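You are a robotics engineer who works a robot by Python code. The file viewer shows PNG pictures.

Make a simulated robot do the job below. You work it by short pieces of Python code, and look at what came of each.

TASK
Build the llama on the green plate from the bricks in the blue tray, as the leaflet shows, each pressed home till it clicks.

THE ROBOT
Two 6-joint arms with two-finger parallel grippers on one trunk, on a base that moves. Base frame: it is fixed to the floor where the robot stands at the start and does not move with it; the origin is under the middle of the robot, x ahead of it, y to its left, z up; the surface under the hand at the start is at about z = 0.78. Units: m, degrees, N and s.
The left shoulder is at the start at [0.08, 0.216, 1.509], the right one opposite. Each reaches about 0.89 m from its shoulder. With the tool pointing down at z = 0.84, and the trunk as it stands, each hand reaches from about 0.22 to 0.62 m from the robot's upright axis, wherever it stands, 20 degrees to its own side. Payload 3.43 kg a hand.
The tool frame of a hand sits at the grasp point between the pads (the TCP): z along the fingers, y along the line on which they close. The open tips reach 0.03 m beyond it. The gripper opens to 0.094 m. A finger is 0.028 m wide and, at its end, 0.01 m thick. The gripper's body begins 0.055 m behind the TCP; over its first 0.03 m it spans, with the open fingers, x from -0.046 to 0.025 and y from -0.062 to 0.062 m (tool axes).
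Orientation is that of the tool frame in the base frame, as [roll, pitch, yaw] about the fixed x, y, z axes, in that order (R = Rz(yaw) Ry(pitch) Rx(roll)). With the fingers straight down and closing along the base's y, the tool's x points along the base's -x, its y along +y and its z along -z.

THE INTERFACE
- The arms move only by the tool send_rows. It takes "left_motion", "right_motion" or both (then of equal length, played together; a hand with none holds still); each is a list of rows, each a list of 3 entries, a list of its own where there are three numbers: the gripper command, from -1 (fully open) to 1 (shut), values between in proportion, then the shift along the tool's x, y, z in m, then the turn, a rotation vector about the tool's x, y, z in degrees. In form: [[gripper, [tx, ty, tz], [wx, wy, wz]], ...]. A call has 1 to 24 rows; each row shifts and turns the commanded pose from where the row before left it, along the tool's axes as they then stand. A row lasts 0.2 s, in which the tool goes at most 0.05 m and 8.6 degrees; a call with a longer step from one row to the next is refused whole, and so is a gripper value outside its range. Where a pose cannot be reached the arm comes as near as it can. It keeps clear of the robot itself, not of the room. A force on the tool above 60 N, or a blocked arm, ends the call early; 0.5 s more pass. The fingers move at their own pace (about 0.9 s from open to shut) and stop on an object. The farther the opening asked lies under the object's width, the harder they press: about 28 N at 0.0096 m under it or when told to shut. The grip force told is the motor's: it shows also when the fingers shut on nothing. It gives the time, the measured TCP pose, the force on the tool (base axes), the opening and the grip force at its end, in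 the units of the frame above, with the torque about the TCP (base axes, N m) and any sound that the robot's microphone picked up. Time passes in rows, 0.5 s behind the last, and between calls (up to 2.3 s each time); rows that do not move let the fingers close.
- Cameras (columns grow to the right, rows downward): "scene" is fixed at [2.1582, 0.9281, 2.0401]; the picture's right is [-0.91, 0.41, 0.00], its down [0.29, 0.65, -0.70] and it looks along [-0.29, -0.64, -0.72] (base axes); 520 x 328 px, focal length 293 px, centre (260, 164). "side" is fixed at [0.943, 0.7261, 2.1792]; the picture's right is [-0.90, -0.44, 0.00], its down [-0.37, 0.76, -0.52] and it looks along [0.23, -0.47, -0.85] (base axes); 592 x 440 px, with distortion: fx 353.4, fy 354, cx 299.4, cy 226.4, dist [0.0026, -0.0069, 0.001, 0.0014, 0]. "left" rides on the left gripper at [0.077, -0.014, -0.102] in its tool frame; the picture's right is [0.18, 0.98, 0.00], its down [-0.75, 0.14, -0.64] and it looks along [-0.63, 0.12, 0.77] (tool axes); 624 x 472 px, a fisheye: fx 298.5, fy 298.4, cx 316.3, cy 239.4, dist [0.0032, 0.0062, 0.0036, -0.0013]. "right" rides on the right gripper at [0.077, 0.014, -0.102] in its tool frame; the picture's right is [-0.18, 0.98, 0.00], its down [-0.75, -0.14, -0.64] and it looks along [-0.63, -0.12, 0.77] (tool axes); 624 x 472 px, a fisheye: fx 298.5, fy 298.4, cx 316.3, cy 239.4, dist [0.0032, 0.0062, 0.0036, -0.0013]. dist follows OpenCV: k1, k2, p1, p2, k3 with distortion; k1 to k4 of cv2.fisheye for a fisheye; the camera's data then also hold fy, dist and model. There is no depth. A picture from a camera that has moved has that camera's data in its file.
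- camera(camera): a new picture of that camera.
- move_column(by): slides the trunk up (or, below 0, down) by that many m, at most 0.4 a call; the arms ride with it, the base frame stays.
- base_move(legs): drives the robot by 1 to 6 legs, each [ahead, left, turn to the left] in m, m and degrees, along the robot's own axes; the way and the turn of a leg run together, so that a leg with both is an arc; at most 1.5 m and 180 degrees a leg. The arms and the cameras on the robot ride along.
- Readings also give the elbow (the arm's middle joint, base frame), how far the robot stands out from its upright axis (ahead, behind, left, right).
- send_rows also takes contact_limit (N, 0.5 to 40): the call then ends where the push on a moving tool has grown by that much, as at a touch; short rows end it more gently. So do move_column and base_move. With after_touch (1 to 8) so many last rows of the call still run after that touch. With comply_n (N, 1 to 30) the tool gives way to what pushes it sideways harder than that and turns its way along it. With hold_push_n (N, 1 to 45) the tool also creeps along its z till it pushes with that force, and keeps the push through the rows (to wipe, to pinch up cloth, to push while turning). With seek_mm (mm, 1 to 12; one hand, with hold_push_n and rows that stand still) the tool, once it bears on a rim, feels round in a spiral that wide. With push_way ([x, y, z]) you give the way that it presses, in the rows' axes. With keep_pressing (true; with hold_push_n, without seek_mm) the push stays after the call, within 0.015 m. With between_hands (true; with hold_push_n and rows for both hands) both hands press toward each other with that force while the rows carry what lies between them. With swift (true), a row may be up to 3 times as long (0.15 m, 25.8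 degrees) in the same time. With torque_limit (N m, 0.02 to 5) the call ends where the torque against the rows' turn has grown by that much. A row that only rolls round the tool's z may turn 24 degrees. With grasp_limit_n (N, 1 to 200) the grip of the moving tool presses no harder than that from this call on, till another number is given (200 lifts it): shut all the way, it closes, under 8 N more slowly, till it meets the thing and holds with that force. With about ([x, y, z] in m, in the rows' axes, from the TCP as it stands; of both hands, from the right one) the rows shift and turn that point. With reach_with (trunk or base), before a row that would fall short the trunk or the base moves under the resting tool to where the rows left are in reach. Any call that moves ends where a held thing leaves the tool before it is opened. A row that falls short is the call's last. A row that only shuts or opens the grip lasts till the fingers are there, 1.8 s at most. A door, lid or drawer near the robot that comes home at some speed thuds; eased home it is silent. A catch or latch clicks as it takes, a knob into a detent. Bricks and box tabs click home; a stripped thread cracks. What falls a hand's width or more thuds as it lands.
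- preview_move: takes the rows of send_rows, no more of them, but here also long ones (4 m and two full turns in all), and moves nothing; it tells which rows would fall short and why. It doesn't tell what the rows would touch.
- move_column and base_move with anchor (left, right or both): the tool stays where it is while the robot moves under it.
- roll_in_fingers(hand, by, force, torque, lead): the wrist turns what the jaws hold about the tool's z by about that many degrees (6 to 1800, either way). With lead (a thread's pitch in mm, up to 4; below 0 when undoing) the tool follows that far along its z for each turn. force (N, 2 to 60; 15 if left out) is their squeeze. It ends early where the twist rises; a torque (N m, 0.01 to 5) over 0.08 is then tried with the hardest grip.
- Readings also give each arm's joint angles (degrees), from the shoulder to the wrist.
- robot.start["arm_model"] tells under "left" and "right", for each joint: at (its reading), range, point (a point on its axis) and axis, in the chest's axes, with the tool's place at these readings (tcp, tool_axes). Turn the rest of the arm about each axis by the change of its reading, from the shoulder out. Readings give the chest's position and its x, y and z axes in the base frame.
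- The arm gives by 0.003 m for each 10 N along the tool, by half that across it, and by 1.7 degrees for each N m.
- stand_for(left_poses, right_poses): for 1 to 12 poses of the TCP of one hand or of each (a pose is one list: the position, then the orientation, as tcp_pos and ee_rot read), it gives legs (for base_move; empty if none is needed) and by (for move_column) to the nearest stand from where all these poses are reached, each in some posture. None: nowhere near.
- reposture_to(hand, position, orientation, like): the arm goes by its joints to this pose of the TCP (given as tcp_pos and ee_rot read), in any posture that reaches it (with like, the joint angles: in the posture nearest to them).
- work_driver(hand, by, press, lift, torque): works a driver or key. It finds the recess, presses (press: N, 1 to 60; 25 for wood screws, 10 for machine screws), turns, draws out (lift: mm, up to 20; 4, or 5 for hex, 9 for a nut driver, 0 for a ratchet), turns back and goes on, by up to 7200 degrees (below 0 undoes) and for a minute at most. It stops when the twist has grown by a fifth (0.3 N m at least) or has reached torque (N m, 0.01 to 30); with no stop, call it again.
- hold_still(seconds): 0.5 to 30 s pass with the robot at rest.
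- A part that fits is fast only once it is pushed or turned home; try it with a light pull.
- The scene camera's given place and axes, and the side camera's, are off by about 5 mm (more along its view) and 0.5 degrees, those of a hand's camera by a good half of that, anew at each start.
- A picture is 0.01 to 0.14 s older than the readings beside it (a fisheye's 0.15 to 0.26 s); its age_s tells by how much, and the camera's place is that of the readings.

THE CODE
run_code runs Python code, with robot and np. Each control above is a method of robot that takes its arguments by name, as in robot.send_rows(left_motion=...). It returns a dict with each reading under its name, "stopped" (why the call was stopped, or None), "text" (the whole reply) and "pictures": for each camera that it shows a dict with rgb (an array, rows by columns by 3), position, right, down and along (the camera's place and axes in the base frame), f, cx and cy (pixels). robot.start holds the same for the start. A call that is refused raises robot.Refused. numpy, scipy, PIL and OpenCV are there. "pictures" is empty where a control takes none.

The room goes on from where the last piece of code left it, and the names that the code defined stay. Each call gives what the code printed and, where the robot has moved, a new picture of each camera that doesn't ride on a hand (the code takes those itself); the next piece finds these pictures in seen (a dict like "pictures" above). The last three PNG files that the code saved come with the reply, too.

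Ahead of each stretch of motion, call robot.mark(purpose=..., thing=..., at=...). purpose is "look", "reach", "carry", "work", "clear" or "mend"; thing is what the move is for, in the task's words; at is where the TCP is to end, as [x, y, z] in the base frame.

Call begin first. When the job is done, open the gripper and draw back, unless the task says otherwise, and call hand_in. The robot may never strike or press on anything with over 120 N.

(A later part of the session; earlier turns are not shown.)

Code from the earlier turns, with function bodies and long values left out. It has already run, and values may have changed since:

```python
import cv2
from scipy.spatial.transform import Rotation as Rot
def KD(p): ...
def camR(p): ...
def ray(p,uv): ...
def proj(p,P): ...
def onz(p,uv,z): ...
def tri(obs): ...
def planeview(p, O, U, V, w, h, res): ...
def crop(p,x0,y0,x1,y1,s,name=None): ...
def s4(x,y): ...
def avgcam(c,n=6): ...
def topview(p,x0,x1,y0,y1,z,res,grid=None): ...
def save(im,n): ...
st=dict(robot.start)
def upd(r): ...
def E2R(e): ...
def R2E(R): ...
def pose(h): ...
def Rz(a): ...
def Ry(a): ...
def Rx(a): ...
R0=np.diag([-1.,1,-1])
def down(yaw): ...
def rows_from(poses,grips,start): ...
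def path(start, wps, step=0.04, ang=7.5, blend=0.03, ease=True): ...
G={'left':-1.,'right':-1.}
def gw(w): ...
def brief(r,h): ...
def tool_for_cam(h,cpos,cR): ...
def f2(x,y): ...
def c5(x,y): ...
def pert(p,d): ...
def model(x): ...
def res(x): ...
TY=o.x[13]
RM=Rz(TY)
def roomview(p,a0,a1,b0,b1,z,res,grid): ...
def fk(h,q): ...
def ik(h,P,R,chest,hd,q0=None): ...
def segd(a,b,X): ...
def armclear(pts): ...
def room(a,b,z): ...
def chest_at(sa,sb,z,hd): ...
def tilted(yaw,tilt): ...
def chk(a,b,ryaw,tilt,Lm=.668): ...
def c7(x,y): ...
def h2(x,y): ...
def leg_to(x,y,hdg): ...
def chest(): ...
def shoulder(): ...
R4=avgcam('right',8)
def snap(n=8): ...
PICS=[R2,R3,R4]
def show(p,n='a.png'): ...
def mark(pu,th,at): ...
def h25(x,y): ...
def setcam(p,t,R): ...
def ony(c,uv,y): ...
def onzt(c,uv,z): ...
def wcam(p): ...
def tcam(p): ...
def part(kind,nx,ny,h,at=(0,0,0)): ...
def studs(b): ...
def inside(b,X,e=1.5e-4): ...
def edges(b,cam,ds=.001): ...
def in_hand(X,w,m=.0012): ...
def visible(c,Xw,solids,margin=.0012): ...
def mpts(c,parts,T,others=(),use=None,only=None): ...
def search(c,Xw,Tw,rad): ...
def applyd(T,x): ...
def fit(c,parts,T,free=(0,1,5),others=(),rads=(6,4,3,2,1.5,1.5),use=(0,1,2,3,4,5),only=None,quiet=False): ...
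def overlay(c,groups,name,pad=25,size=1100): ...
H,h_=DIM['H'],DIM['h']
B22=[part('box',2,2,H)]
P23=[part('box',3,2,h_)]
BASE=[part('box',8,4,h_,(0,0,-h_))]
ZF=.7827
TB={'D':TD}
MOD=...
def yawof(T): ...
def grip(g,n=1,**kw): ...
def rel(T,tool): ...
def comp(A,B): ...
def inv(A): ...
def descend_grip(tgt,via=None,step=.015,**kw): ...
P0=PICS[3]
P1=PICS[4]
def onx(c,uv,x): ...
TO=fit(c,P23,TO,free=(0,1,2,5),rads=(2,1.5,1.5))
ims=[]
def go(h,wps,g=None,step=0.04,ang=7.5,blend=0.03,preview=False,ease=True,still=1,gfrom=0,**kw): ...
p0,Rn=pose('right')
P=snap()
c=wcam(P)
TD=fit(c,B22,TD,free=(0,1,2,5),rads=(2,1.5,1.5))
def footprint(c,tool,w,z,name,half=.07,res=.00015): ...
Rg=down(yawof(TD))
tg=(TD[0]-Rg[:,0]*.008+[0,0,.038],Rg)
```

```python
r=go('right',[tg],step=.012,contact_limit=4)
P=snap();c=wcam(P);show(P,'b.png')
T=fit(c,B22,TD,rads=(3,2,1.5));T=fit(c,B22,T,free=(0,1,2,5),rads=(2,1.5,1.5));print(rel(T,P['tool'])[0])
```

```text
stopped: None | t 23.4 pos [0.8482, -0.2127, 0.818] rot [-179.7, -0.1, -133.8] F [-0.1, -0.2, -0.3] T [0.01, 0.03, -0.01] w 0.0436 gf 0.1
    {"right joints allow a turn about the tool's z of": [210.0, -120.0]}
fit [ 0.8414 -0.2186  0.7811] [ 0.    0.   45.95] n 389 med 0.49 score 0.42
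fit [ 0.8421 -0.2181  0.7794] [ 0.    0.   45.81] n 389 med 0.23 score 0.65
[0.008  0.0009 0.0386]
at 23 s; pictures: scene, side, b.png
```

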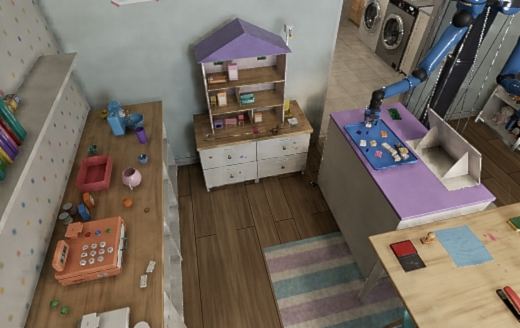

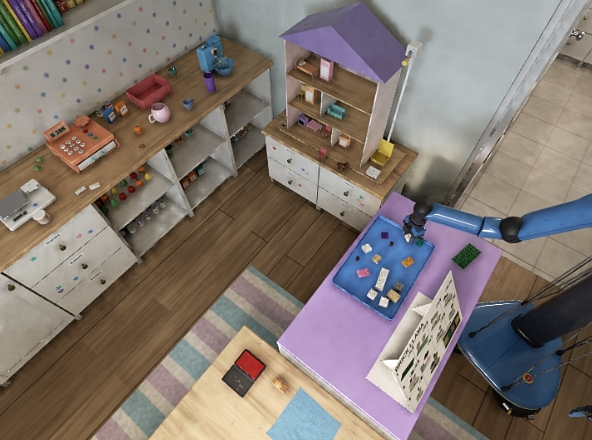

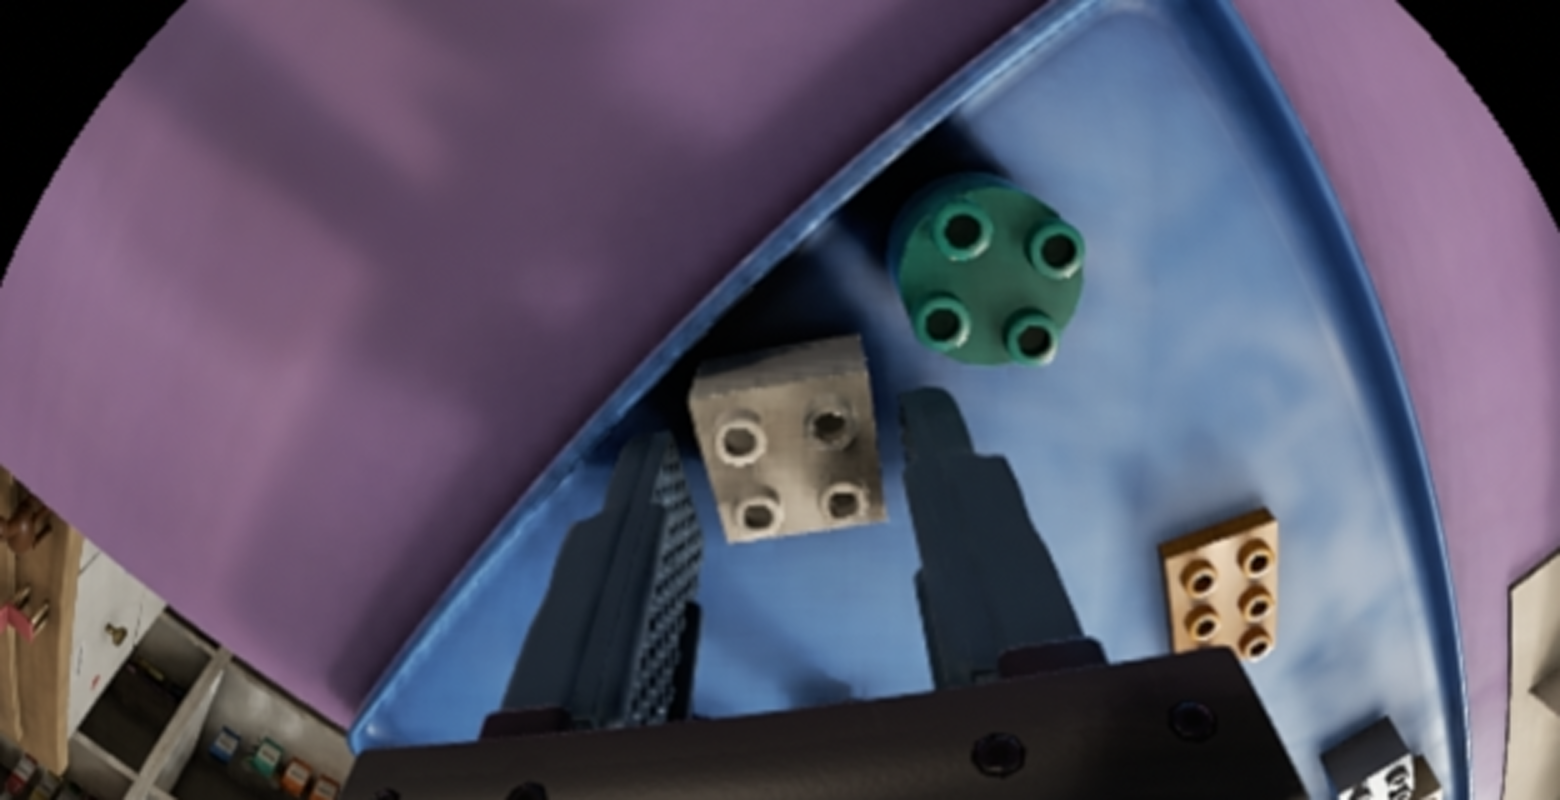

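```python
grip(1,2,grasp_limit_n=7)
P=snap();c=wcam(P);show(P,'b.png')
T=fit(c,B22,T,rads=(3,2,1.5));T=fit(c,B22,T,free=(0,1,2,5),rads=(2,1.5,1.5));print(rel(T,P['tool'])[0])
```

```text
stopped: None | t 25.0 pos [0.8479, -0.2122, 0.8181] rot [-179.7, -0.2, -133.8] F [0.3, -0.4, -0.3] T [-0.03, -0.03, -0.03] w 0.0313 gf 8.4
    {'left_mean force': [0.14, -0.22, 0.08], 'right_mean force': [-0.22, -0.11, -0.01], "right joints allow a turn about the tool's z of": [210.0, -120.0]}
fit [ 0.8432 -0.2179  0.7794] [ 0.    0.   46.71] n 342 med 0.38 score 0.45
fit [ 0.8425 -0.2183  0.7809] [ 0.    0.   46.19] n 342 med 0.26 score 0.57
[ 0.008  -0.0001  0.0372]
at 25 s; pictures: scene, side, b.png
```

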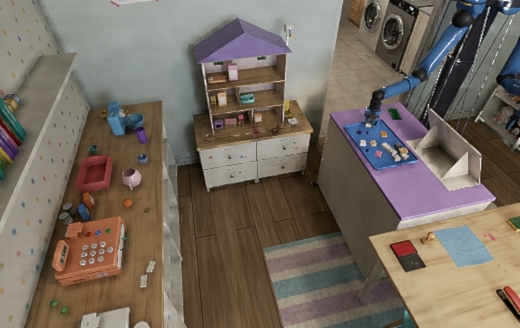

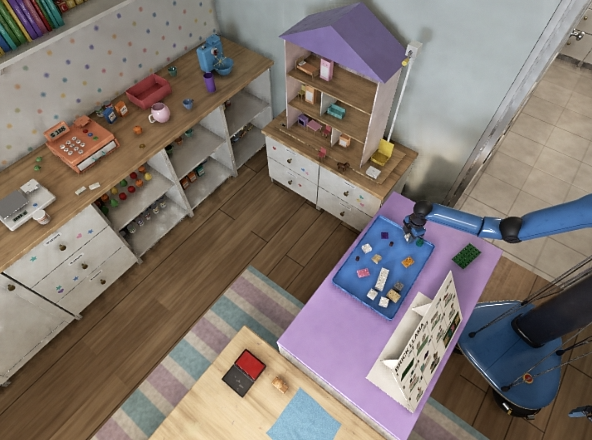

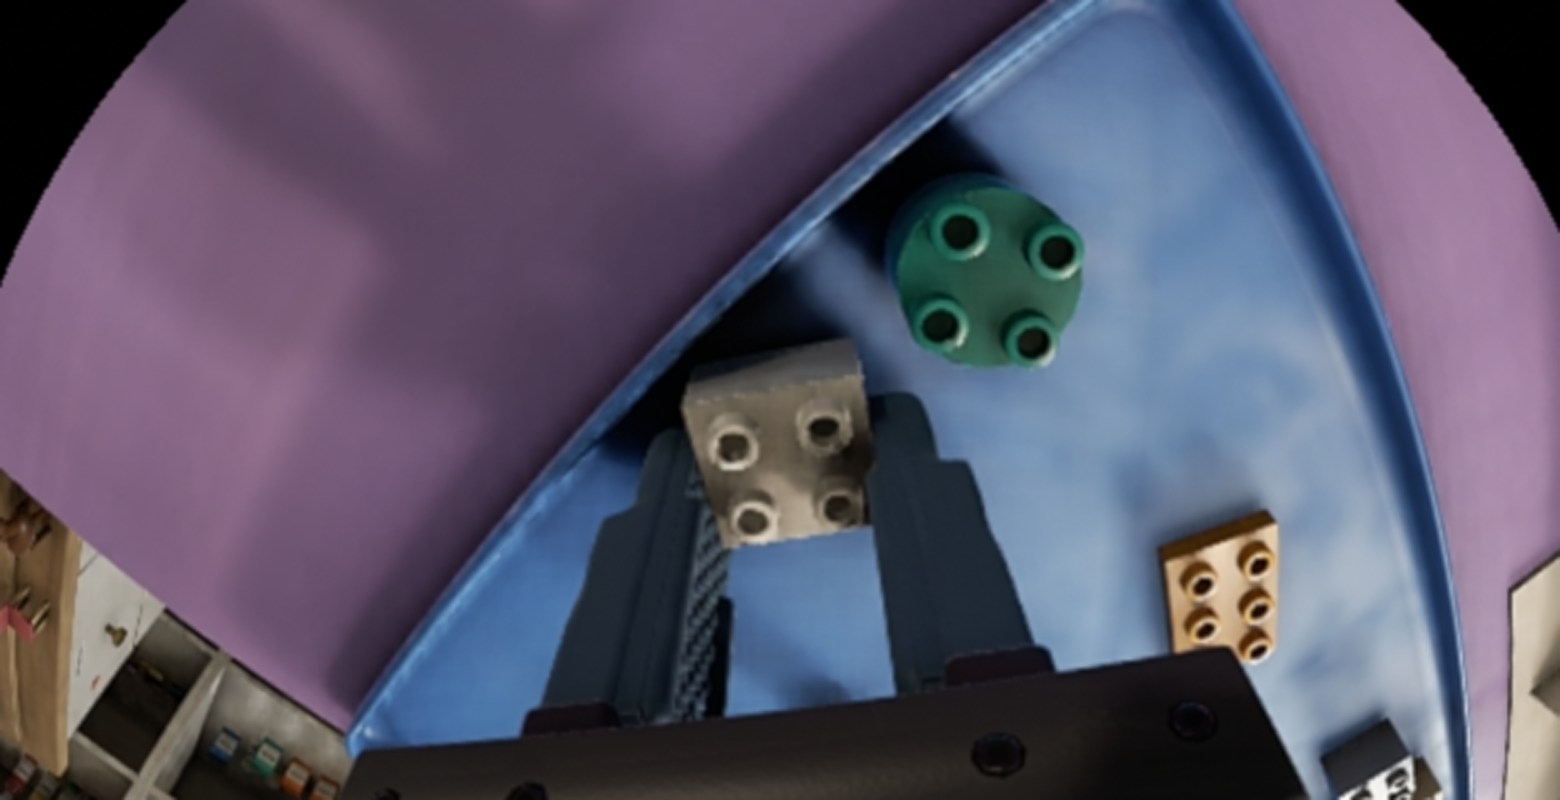

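```python
r=grip(1,1,grasp_limit_n=22)
P=snap();c=wcam(P)
T=fit(c,B22,T,rads=(3,2,1.5));T=fit(c,B22,T,free=(0,1,2,5),rads=(2,1.5,1.5));HB=rel(T,P['tool']);print(HB[0])
TP=(np.array([.588,-.2462,.7815]),Rz(-114.8))   # plate frame: +x = head end, origin on top face
def slot(col,lev,row=0): return np.array([(col-3.5)*.016,row*.016,lev])
if r['right_width']>.028:
    Rp=down(yawof(TP)+180);tp=TP[0]+TP[1]@slot(5.5,0)-Rp@HB[0]
    mark('carry','white 2x2 brick (front leg)',tp)
    p0,Rn=pose('right')
    w=[(p0+[0,0,.05],Rn),(tp+[0,0,.05],Rp),(tp+[0,0,.018],Rp)]
    if go('right',w,preview=True): go('right',w,step=.035,blend=.025)
    P=snap();c=wcam(P);show(P,'b.png')
    TH=fit(c,B22,comp(P['tool'],HB),rads=(3,2,1.5));TH=fit(c,B22,TH,free=(0,1,2,5),rads=(2,1.5,1.5));fit(c,B22,TH,free=range(6),rads=(2,1.5,1.5));print(rel(TH,P['tool'])[0])
    TP=fit(c,BASE,TP,others=[(B22,TH)]);TP=fit(c,BASE,TP,free=(0,1,2,5),rads=(3,2,1.5,1.5),others=[(B22,TH)]);fit(c,BASE,TP,free=range(6),rads=(2,1.5,1.5),others=[(B22,TH)])
    overlay(c,[(BASE,TP),(B22,TH)],'a.png',10)
    print(rel(TH,TP)[0]-slot(5.5,0),yawof(rel(TH,TP)))
```

```text
stopped: None | t 25.6 pos [0.8483, -0.2122, 0.8187] rot [-179.7, -0.1, -133.8] F [-0.2, 0.0, 1.3] T [0.0, 0.02, 0.01] w 0.0313 gf 22.3
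    {'left_mean force': [0.01, -0.36, 0.23], 'right_mean force': [0.23, 0.05, 0.25], "right joints allow a turn about the tool's z of": [210.0, -120.0]}
fit [ 0.8432 -0.2181  0.7809] [ 0.    0.   46.23] n 341 med 0.29 score 0.53
fit [ 0.8429 -0.2183  0.7815] [ 0.    0.   46.14] n 342 med 0.28 score 0.55
[ 0.0081 -0.0001  0.0372]
10 right hand would fall short: row 8, 9, 10 (row 8: the arm would meet the robot's body; short by 0.024 m and 2.0 degrees; no clear posture reaches the last pose from here; it does with the base 0.071 m ahead and 0.071 to the left; it does with the tool turned by [-5.0, 14.0, 0.0] degrees about the base axes; with reach_with the robot looks for a place from which the rows are in reach) | forearm axis to leaflet 0.232
fit [ 0.8429 -0.2183  0.7815] [ 0.    0.   46.14] n 342 med 0.28 score 0.55
fit [ 0.8429 -0.2183  0.7815] [ 0.    0.   46.13] n 342 med 0.28 score 0.55
fit [ 0.8431 -0.2183  0.7815] [-0.35 -0.54 45.97] n 340 med 0.24 score 0.57
[ 0.0081 -0.0001  0.0372]
code18:94: RuntimeWarning: invalid value encountered in scalar divide
  r=r0+J@x;fit.last=dict(P=P,q=q,n=n,w=w,K=K,r=r,score=(w*np.exp(-r*r/.3)).sum()/KW[K].sum())
numpy/_core/fromnumeric.py:3860: RuntimeWarning: Mean of empty slice.
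  return _methods._mean(a, axis=axis, dtype=dtype,
numpy/_core/_methods.py:144: RuntimeWarning: invalid value encountered in scalar divide
  ret = ret.dtype.type(ret / rcount)
fit [ 0.588  -0.2462  0.7815] [   0.     0.  -114.8] n 0 med nan score nan
fit [ 0.588  -0.2462  0.7815] [   0.     0.  -114.8] n 0 med nan score nan
fit [ 0.588  -0.2462  0.7815] [   0.     0.  -114.8] n 0 med nan score nan
[-0.1643  0.2197  0.    ] 160.93094975476743
at 26 s; pictures: scene, side, b.png, a.png
```

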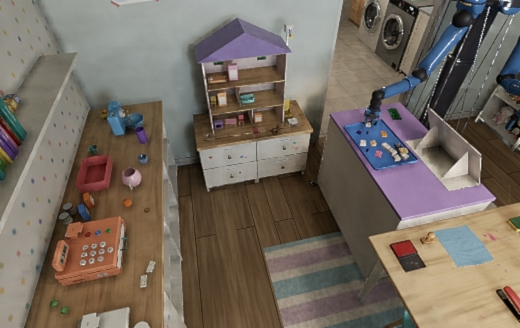

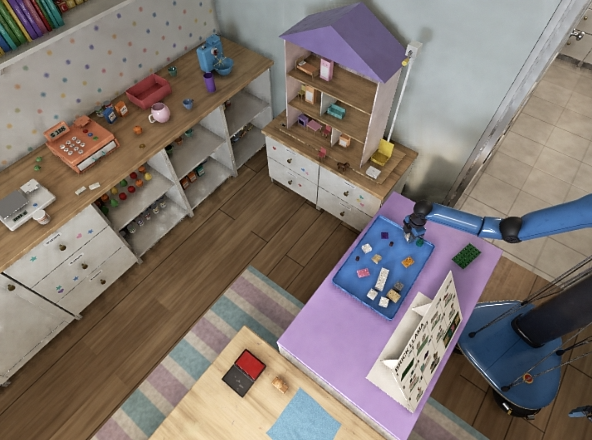

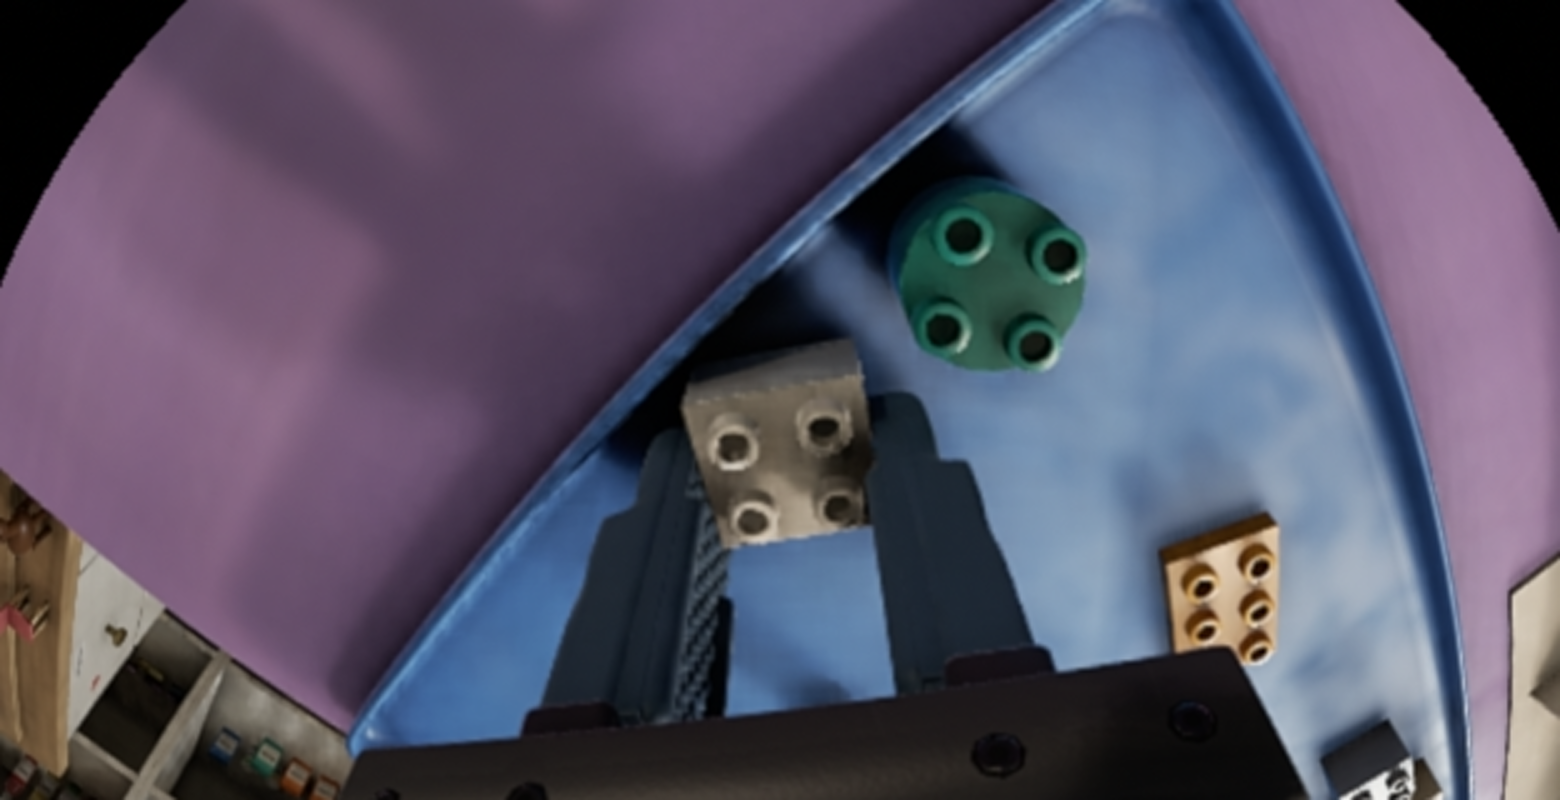

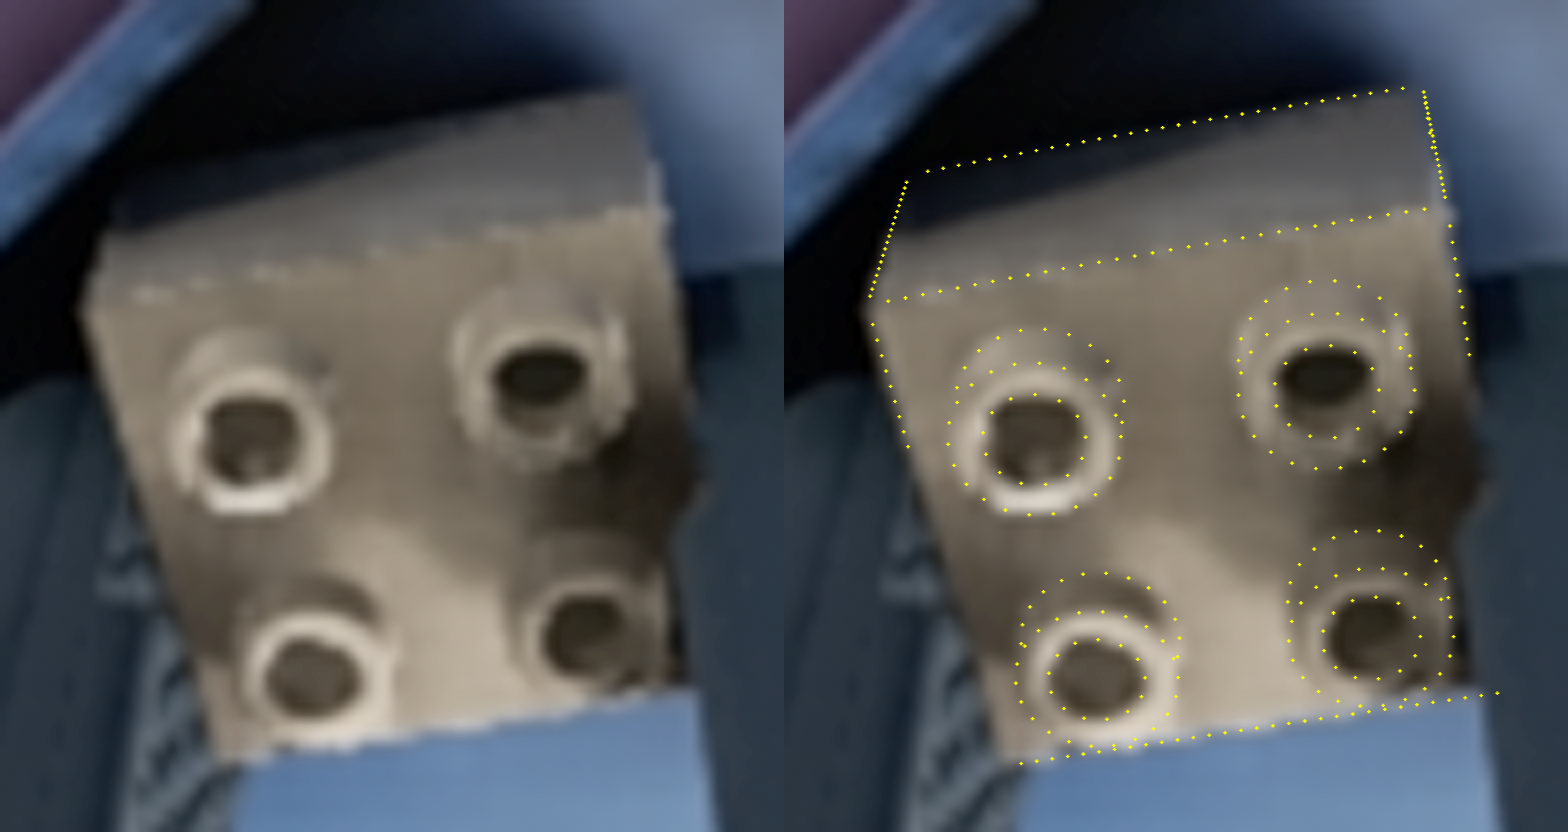

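```python
def pv(q,Q):
    s0=pose('right');rows=rows_from([(s0[0]+[0,0,.05],s0[1]),(q,Q)],[G['right']]*2,s0)
    return robot.preview_move(right_motion=rows)['text']
cc,hh=chest();sh=shoulder();DATA=[]
for z in(.72,.77,.82,.87,.91):
    for az in(-20,-5,10,25):
        d=Rz(az+TY)@[1,0,0];lo,hi=.14,.34
        for i in range(6):
            m=(lo+hi)/2;t=pv(np.r_[(sh+d*m)[:2],z],down(65.2))
            if 'every row' in t: hi=m
            else: lo=m;why=t[t.find('('):][:50]
        q,pts,e=ik('right',np.r_[(sh+d*hi)[:2],z],down(65.2),cc,hh);el=Rz(-hh)@(pts[3]-np.r_[cc[:2],0])
        DATA.append((z,az,hi,q,el));print(z,az,round(hi,3),q.round(),el.round(3),why)
```

```text
0.72 -20 0.246 [ 92. -14.   0.  90.  -0. -76. -96.] [ 0.082 -0.163  1.038] (row 2: the arm would meet the robot's body; short
0.72 -5 0.249 [ 77. -14.   0.  90.  -0. -76. -81.] [ 0.069 -0.167  1.037] (row 2: the arm would meet the robot's body; short
0.72 10 0.256 [ 62. -13.   0.  89.  -0. -76. -66.] [ 0.059 -0.177  1.037] (row 2: the arm would meet the robot's body; short
0.72 25 0.249 [ 47. -14.   0.  90.  -0. -76. -51.] [ 0.046 -0.179  1.037] (row 2: the arm would meet the robot's body; short
0.77 -20 0.259 [ 92. -14.   0. 100.  -0. -85. -96.] [ 0.082 -0.161  1.038] (row 2: the arm would meet the robot's body; short
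0.77 -5 0.262 [ 77. -14.   0.  99.  -0. -85. -81.] [ 0.068 -0.165  1.038] (row 2: the arm would meet the robot's body; short
0.77 10 0.268 [ 62. -13.   0.  98.  -0. -85. -66.] [ 0.058 -0.175  1.037] (row 2: the arm would meet the robot's body; short
0.77 25 0.265 [ 47. -14.   0.  99.  -0. -85. -51.] [ 0.047 -0.18   1.037] (row 2: the arm would meet the robot's body; short
0.82 -20 0.265 [ 92. -14.   0. 109.  -0. -94. -96.] [ 0.082 -0.161  1.038] (row 2: the arm would meet the robot's body; short
0.82 -5 0.268 [ 77. -14.   0. 108.  -0. -94. -81.] [ 0.068 -0.166  1.038] (row 2: the arm would meet the robot's body; short
0.82 10 0.274 [ 62. -13.   0. 107.  -0. -95. -66.] [ 0.059 -0.176  1.037] (row 2: the arm would meet the robot's body; short
0.82 25 0.271 [ 47. -13.   0. 108.  -0. -94. -51.] [ 0.047 -0.18   1.037] (row 2: the arm would meet the robot's body; short
0.87 -20 0.262 [  92.  -15.    0.  118.   -0. -103.  -96.] [ 0.082 -0.16   1.038] (row 2: the arm would meet the robot's body; short
0.87 -5 0.265 [  77.  -14.    0.  117.   -0. -103.  -81.] [ 0.068 -0.164  1.038] (row 2: the arm would meet the robot's body; short
0.87 10 0.271 [  62.  -13.    0.  117.   -0. -103.  -66.] [ 0.058 -0.175  1.037] (row 2: the arm would meet the robot's body; short
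0.87 25 0.268 [  47.  -14.    0.  117.   -0. -103.  -51.] [ 0.046 -0.179  1.037] (row 2: the arm would meet the robot's body; short
0.91 -20 0.256 [  92.  -14.    0.  125.   -0. -111.  -96.] [ 0.082 -0.161  1.038] (row 2: the arm would meet the robot's body; short
0.91 -5 0.259 [  77.  -14.    0.  125.   -0. -111.  -81.] [ 0.068 -0.165  1.038] (row 2: the arm would meet the robot's body; short
0.91 10 0.265 [  62.  -13.    0.  124.   -0. -111.  -66.] [ 0.059 -0.176  1.037] (row 2: the arm would meet the robot's body; short
0.91 25 0.262 [  47.  -13.    0.  124.   -0. -111.  -51.] [ 0.047 -0.18   1.037] (row 2: the arm would meet the robot's body; short
at 26 s; pictures: scene, side
```

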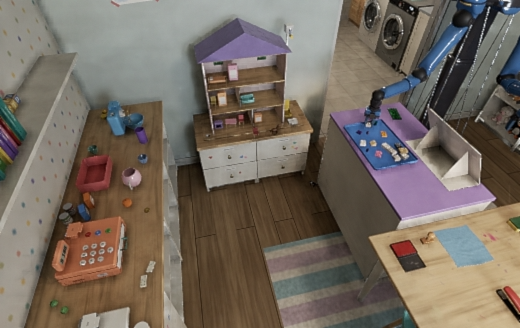

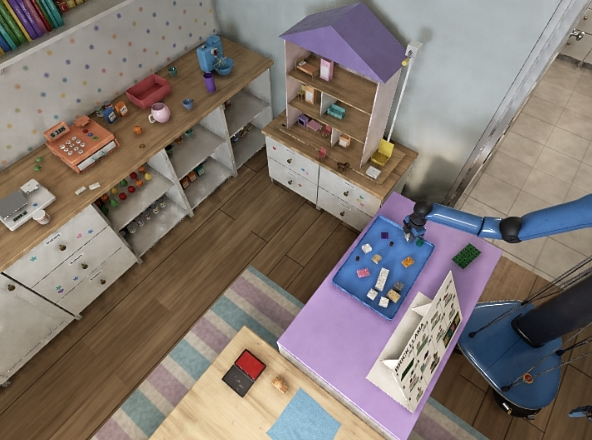

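```python
def base_to(sa,sb):
    c=chest_at(sa,sb,0,chest()[1]);lg=leg_to(c[0],c[1],chest()[1]);lg[2]=0.
    r=upd(robot.base_move(legs=[lg]));brief(r,'right');print('shoulder',RM.T@shoulder(),chest()[1]-TY);return r
def base_shift(sa,sb): d=room(sa,sb,0)-shoulder();d[2]=0;return d
def column_to(z):
    r=upd(robot.move_column(by=float(z-st['chest position'][2])));brief(r,'right');print('chest',st['chest position']);return r
d=base_shift(.337,-.187)
w=[(p0+[0,0,.05],Rn),(tp+[0,0,.045]-d,Rp)]
if go('right',w,preview=True):
    go('right',w,step=.035,blend=.025,still=0)
    base_to(.337,-.187)
    w=[(tp+[0,0,.016],Rp)]
    if go('right',w,preview=True): go('right',w,step=.015)
    P=snap();c=wcam(P);show(P,'b.png')
    TH=fit(c,B22,comp(P['tool'],HB),rads=(3,2,1.5));TH=fit(c,B22,TH,free=(0,1,2,5),rads=(2,1.5,1.5));fit(c,B22,TH,free=range(6),rads=(2,1.5,1.5));print(rel(TH,P['tool'])[0])
    TP=fit(c,BASE,TP,others=[(B22,TH)]);TP=fit(c,BASE,TP,free=(0,1,2,5),rads=(3,2,1.5,1.5),others=[(B22,TH)]);fit(c,BASE,TP,free=range(6),rads=(2,1.5,1.5),others=[(B22,TH)])
    overlay(c,[(BASE,TP),(B22,TH)],'a.png',10)
    print(rel(TH,TP)[0]-slot(5.5,0),yawof(rel(TH,TP)))
```

```text
8 every row is in reach | forearm axis to leaflet 0.232
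stopped: None | t 28.0 pos [0.6309, -0.2416, 0.8655] rot [-179.9, 0.2, -114.6] F [0.4, 0.3, 0.2] T [-0.02, 0.0, -0.01] w 0.0305 gf 20.6
    {"right joints allow a turn about the tool's z of": [240.0, -100.0]}
stopped: None | t 29.6 pos [0.5755, -0.2703, 0.8664] rot [-180.0, 0.2, -114.6] F [0.2, 1.0, -0.8] T [-0.03, -0.03, -0.01] w 0.0306 gf 21.1
shoulder [ 0.3346 -0.1903  1.3989] 72.10430007947981
2 every row is in reach | forearm axis to leaflet 0.306
stopped: None | t 30.7 pos [0.578, -0.2669, 0.8335] rot [179.7, 0.0, -114.5] F [0.2, -0.3, 0.0] T [0.03, 0.02, -0.02] w 0.0306 gf 19.8
    {"right joints allow a turn about the tool's z of": [240.0, -100.0]}
fit [ 0.5746 -0.2742  0.7963] [ 0.6  -0.1  65.33] n 341 med 0.24 score 0.65
fit [ 0.5747 -0.2741  0.7961] [ 0.6  -0.1  65.29] n 341 med 0.24 score 0.65
fit [ 0.5747 -0.2742  0.7961] [ 0.38  0.33 65.2 ] n 340 med 0.25 score 0.65
[ 0.008  -0.0002  0.0374]
fit [ 0.588  -0.2456  0.7815] [   0.      0.   -114.76] n 1001 med 0.64 score 0.30
fit [ 0.5876 -0.246   0.7831] [   0.      0.   -114.68] n 983 med 0.26 score 0.54
fit [ 0.5876 -0.246   0.7831] [  -0.5     0.29 -114.62] n 985 med 0.24 score 0.55
[-0.001  0.     0.013] 179.97517883385174
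at 31 s; pictures: scene, side, b.png, a.png
```

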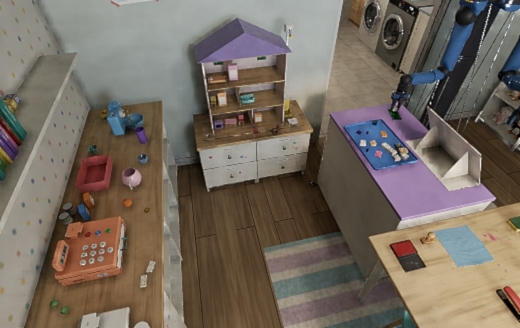

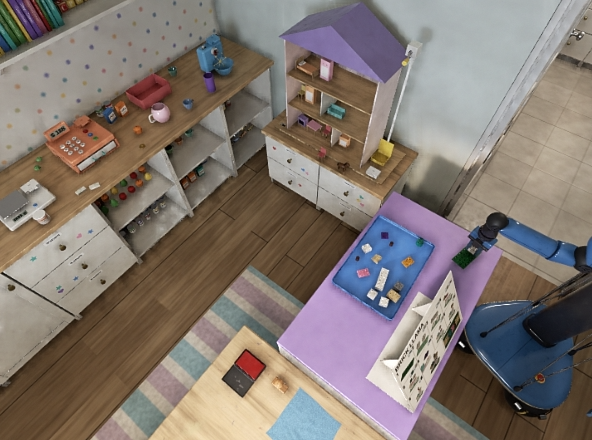

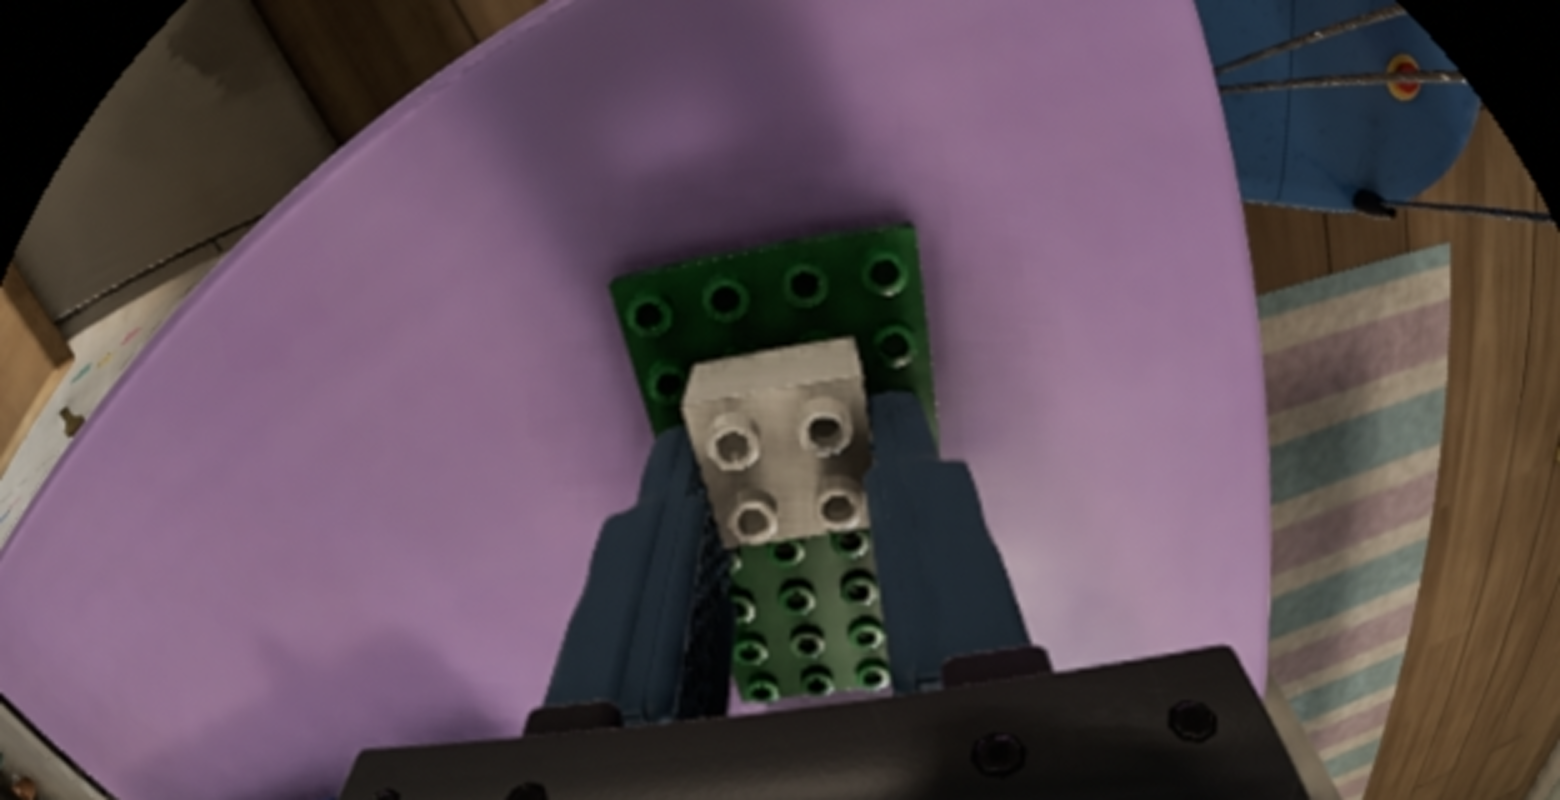

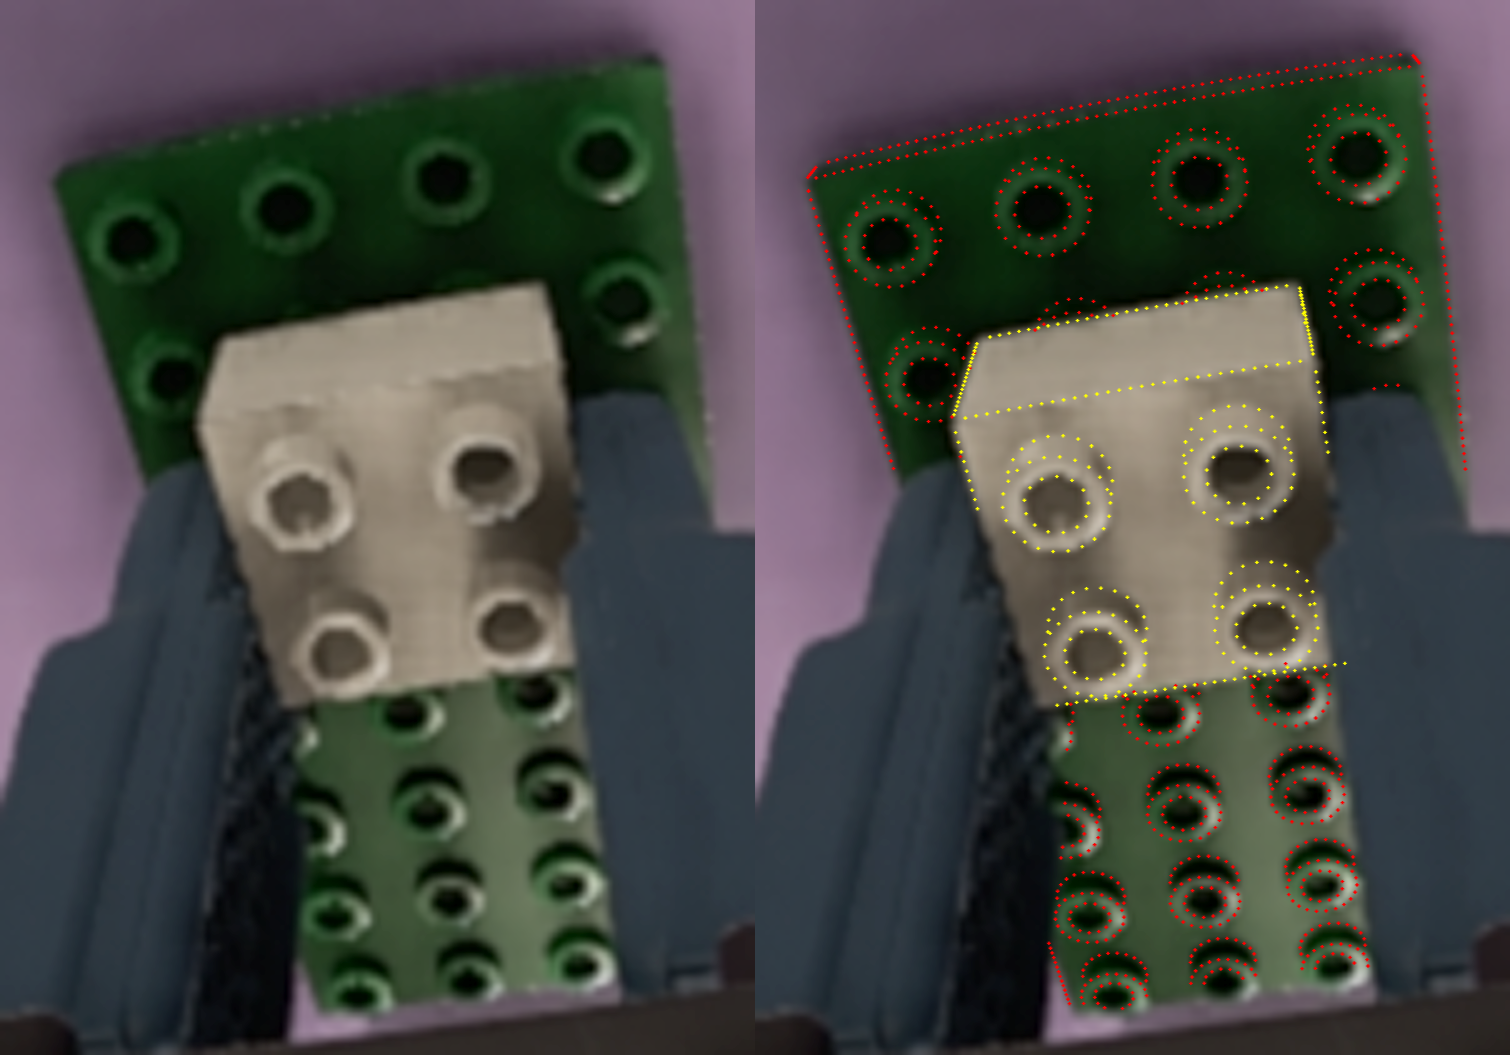

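```python
BASE=[part('box',8,4,.003,(0,0,-.003))]
def level(T): return T[0],Rz(yawof(T))
def goal_tool(TP,HB,sl,Rrel,dz=0):
    return comp((TP[0]+TP[1]@sl+[0,0,dz],TP[1]@Rrel),inv(HB))
def lin_rows(wps,ns,g=None):
    s0=pose('right');ps=[];a=s0
    for b,n in zip(wps,ns):
        rv=Rot.from_matrix(a[1].T@b[1]).as_rotvec()
        ps+=[(a[0]+(b[0]-a[0])*t,a[1]@Rot.from_rotvec(rv*t).as_matrix()) for t in np.arange(1,n+1)/n];a=b
    return rows_from(ps,[G['right'] if g is None else g]*len(ps),s0)
def send(rows,**kw):
    r=upd(robot.send_rows(right_motion=rows,**kw));brief(r,'right');return r
HB=rel(TH,P['tool']);sl=slot(5.5,0);Rrel=Rz(180)
r=send(lin_rows([goal_tool(TP,HB,sl,Rrel,.007),goal_tool(TP,HB,sl,Rrel,-.001)],[2,8]),contact_limit=4)
def measure(Bm,built,name='a.png',hfree=(0,1,2,5),pfree=(0,1,2,5),only=None,rads=(3,2,1.5)):
    global P,TH,TP,HB
    P=snap();c=wcam(P)
    TH=comp(P['tool'],HB);o=[(built,TP)]
    TH=fit(c,Bm,TH,free=hfree,rads=(3,2,1.5,1.5));o=[(Bm,TH)]
    TP=fit(c,built,TP,others=o,rads=rads,quiet=True,only=only);TP=fit(c,built,TP,free=pfree,rads=(3,2,1.5,1.5),others=o,only=only)
    HB=rel(TH,P['tool']);e=rel(TH,TP)
    print('in hand',HB[0]*1000,R2E(R0@HB[1]),'| off slot mm',(e[0]-sl)*1000,R2E(Rrel.T@e[1]))
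    overlay(c,[(built,TP),(Bm,TH)],name,10)
measure(B22,BASE)
```

```text
stopped: stopped in row 9 (right hand): the force on the tool changed by as much as was asked; the commanded pose now lies on the row's line, as far along as the tool got | t 33.0 pos [0.5775, -0.2671, 0.8236] rot [-179.7, -0.1, -114.6] F [-0.7, 0.6, 0.4] T [-0.03, 0.05, -0.01] w 0.0306 gf 20.3
    {"right joints allow a turn about the tool's z of": [240.0, -100.0], 'stopped in row 9 (right hand)': "the force on the tool changed by as much as was asked; the commanded pose now lies on the row's line, as far along as the tool got"}
fit [ 0.5745 -0.2746  0.7862] [-0.   -0.   65.23] n 341 med 0.23 score 0.64
fit [ 0.5881 -0.2452  0.7825] [   0.      0.   -114.69] n 864 med 0.25 score 0.51
in hand [ 7.9759 -0.1534 37.37  ] [ 0.3    -0.1007 -0.1699] | off slot mm [ 0.3639 -0.0776  3.7815] [-0.0003 -0.0016 -0.0767]
at 33 s; pictures: scene, side, a.png
```

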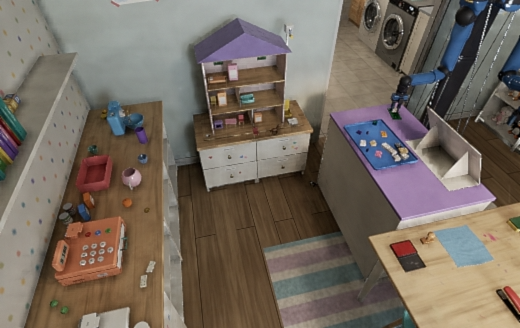

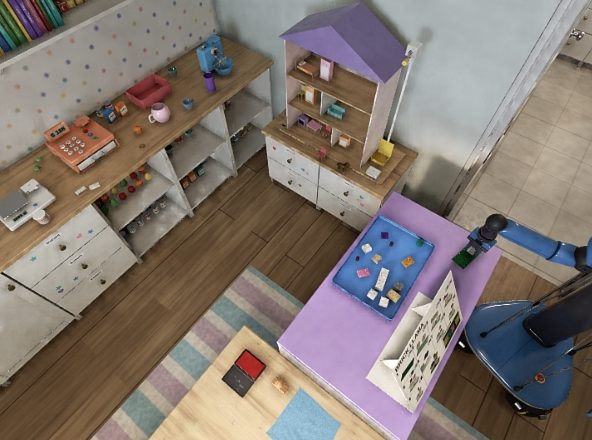

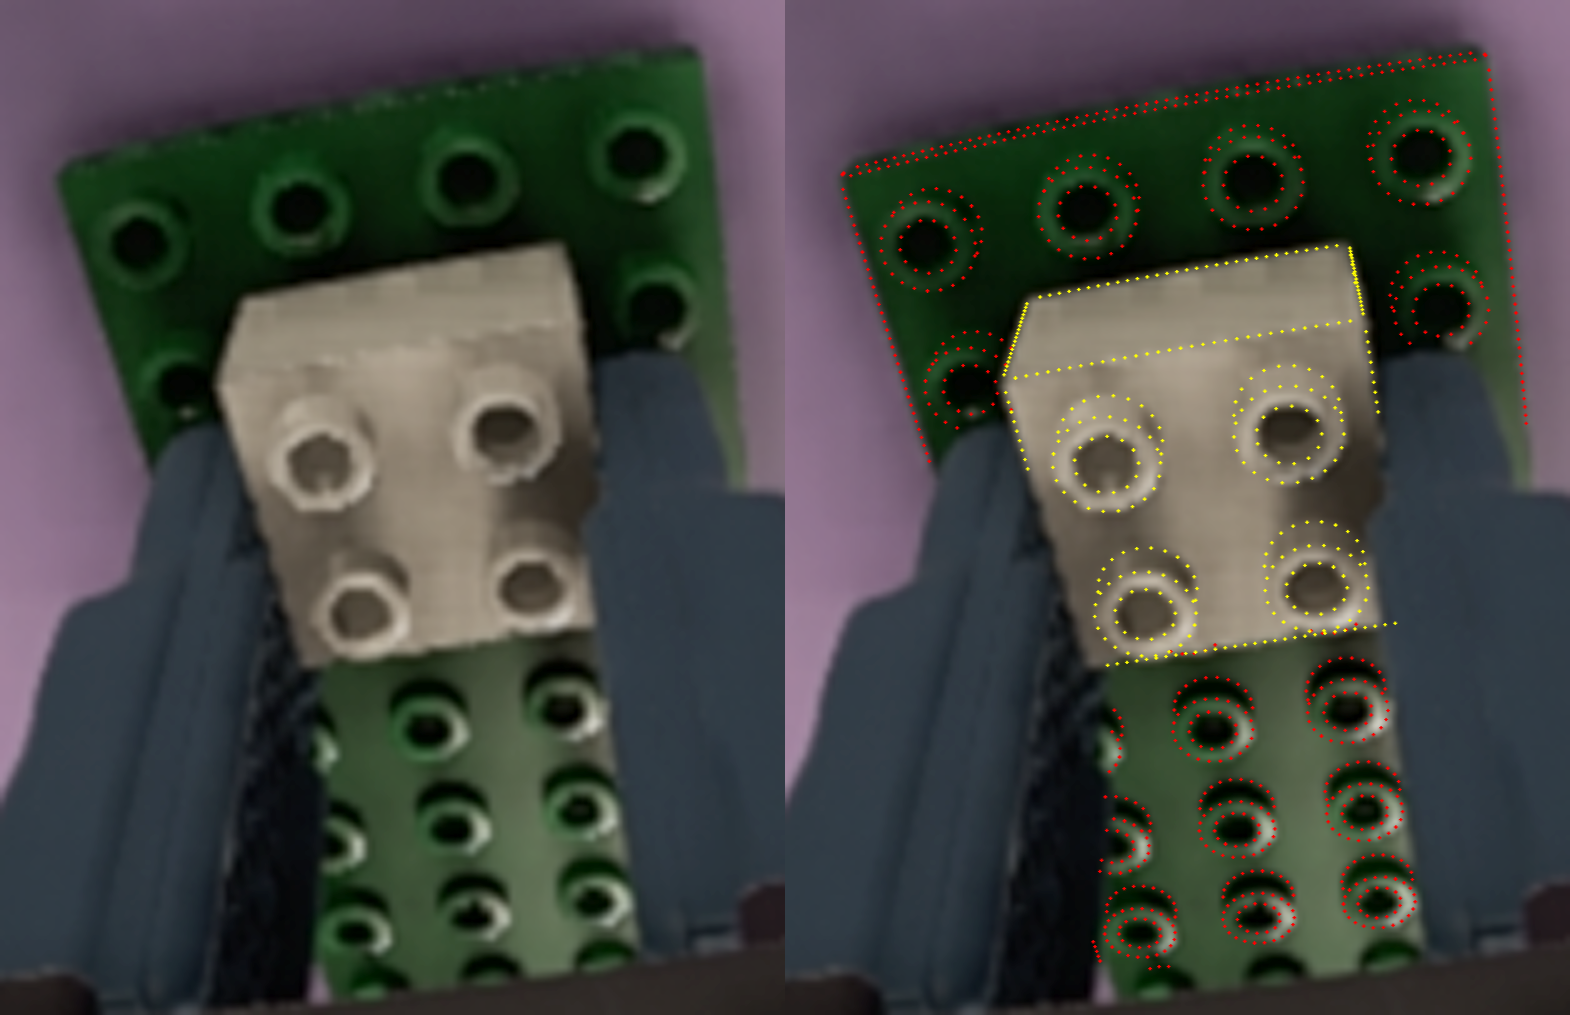

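```python
def still(n,g=None): return [[G['right'] if g is None else g,[0,0,0],[0,0,0]]]*n
mark('work','white 2x2 brick (front leg)',goal_tool(TP,HB,sl,Rrel)[0])
r=send(still(5),hold_push_n=18,grasp_limit_n=200)
measure(B22,BASE)
```

```text
stopped: None | t 34.3 pos [0.5779, -0.2674, 0.8222] rot [-179.7, -0.2, -114.6] F [-1.7, -0.4, 17.4] T [-0.01, 0.24, 0.01] w 0.0305 gf 27.2
    {'left_mean force': [0.14, -0.15, -0.07], 'right_mean force': [0.08, -0.5, 11.59], "right joints allow a turn about the tool's z of": [240.0, -100.0], 'heard': 'click'}
fit [ 0.5749 -0.2749  0.7849] [-0.    0.1  65.19] n 341 med 0.25 score 0.63
fit [ 0.5885 -0.2456  0.7841] [   0.      0.   -114.73] n 832 med 0.27 score 0.50
in hand [ 7.9612 -0.186  37.3564] [ 0.3002 -0.1005 -0.2055] | off slot mm [ 0.3174 -0.0701  0.7907] [-0.0006  0.0984 -0.0737]
at 34 s; pictures: scene, side, a.png
```

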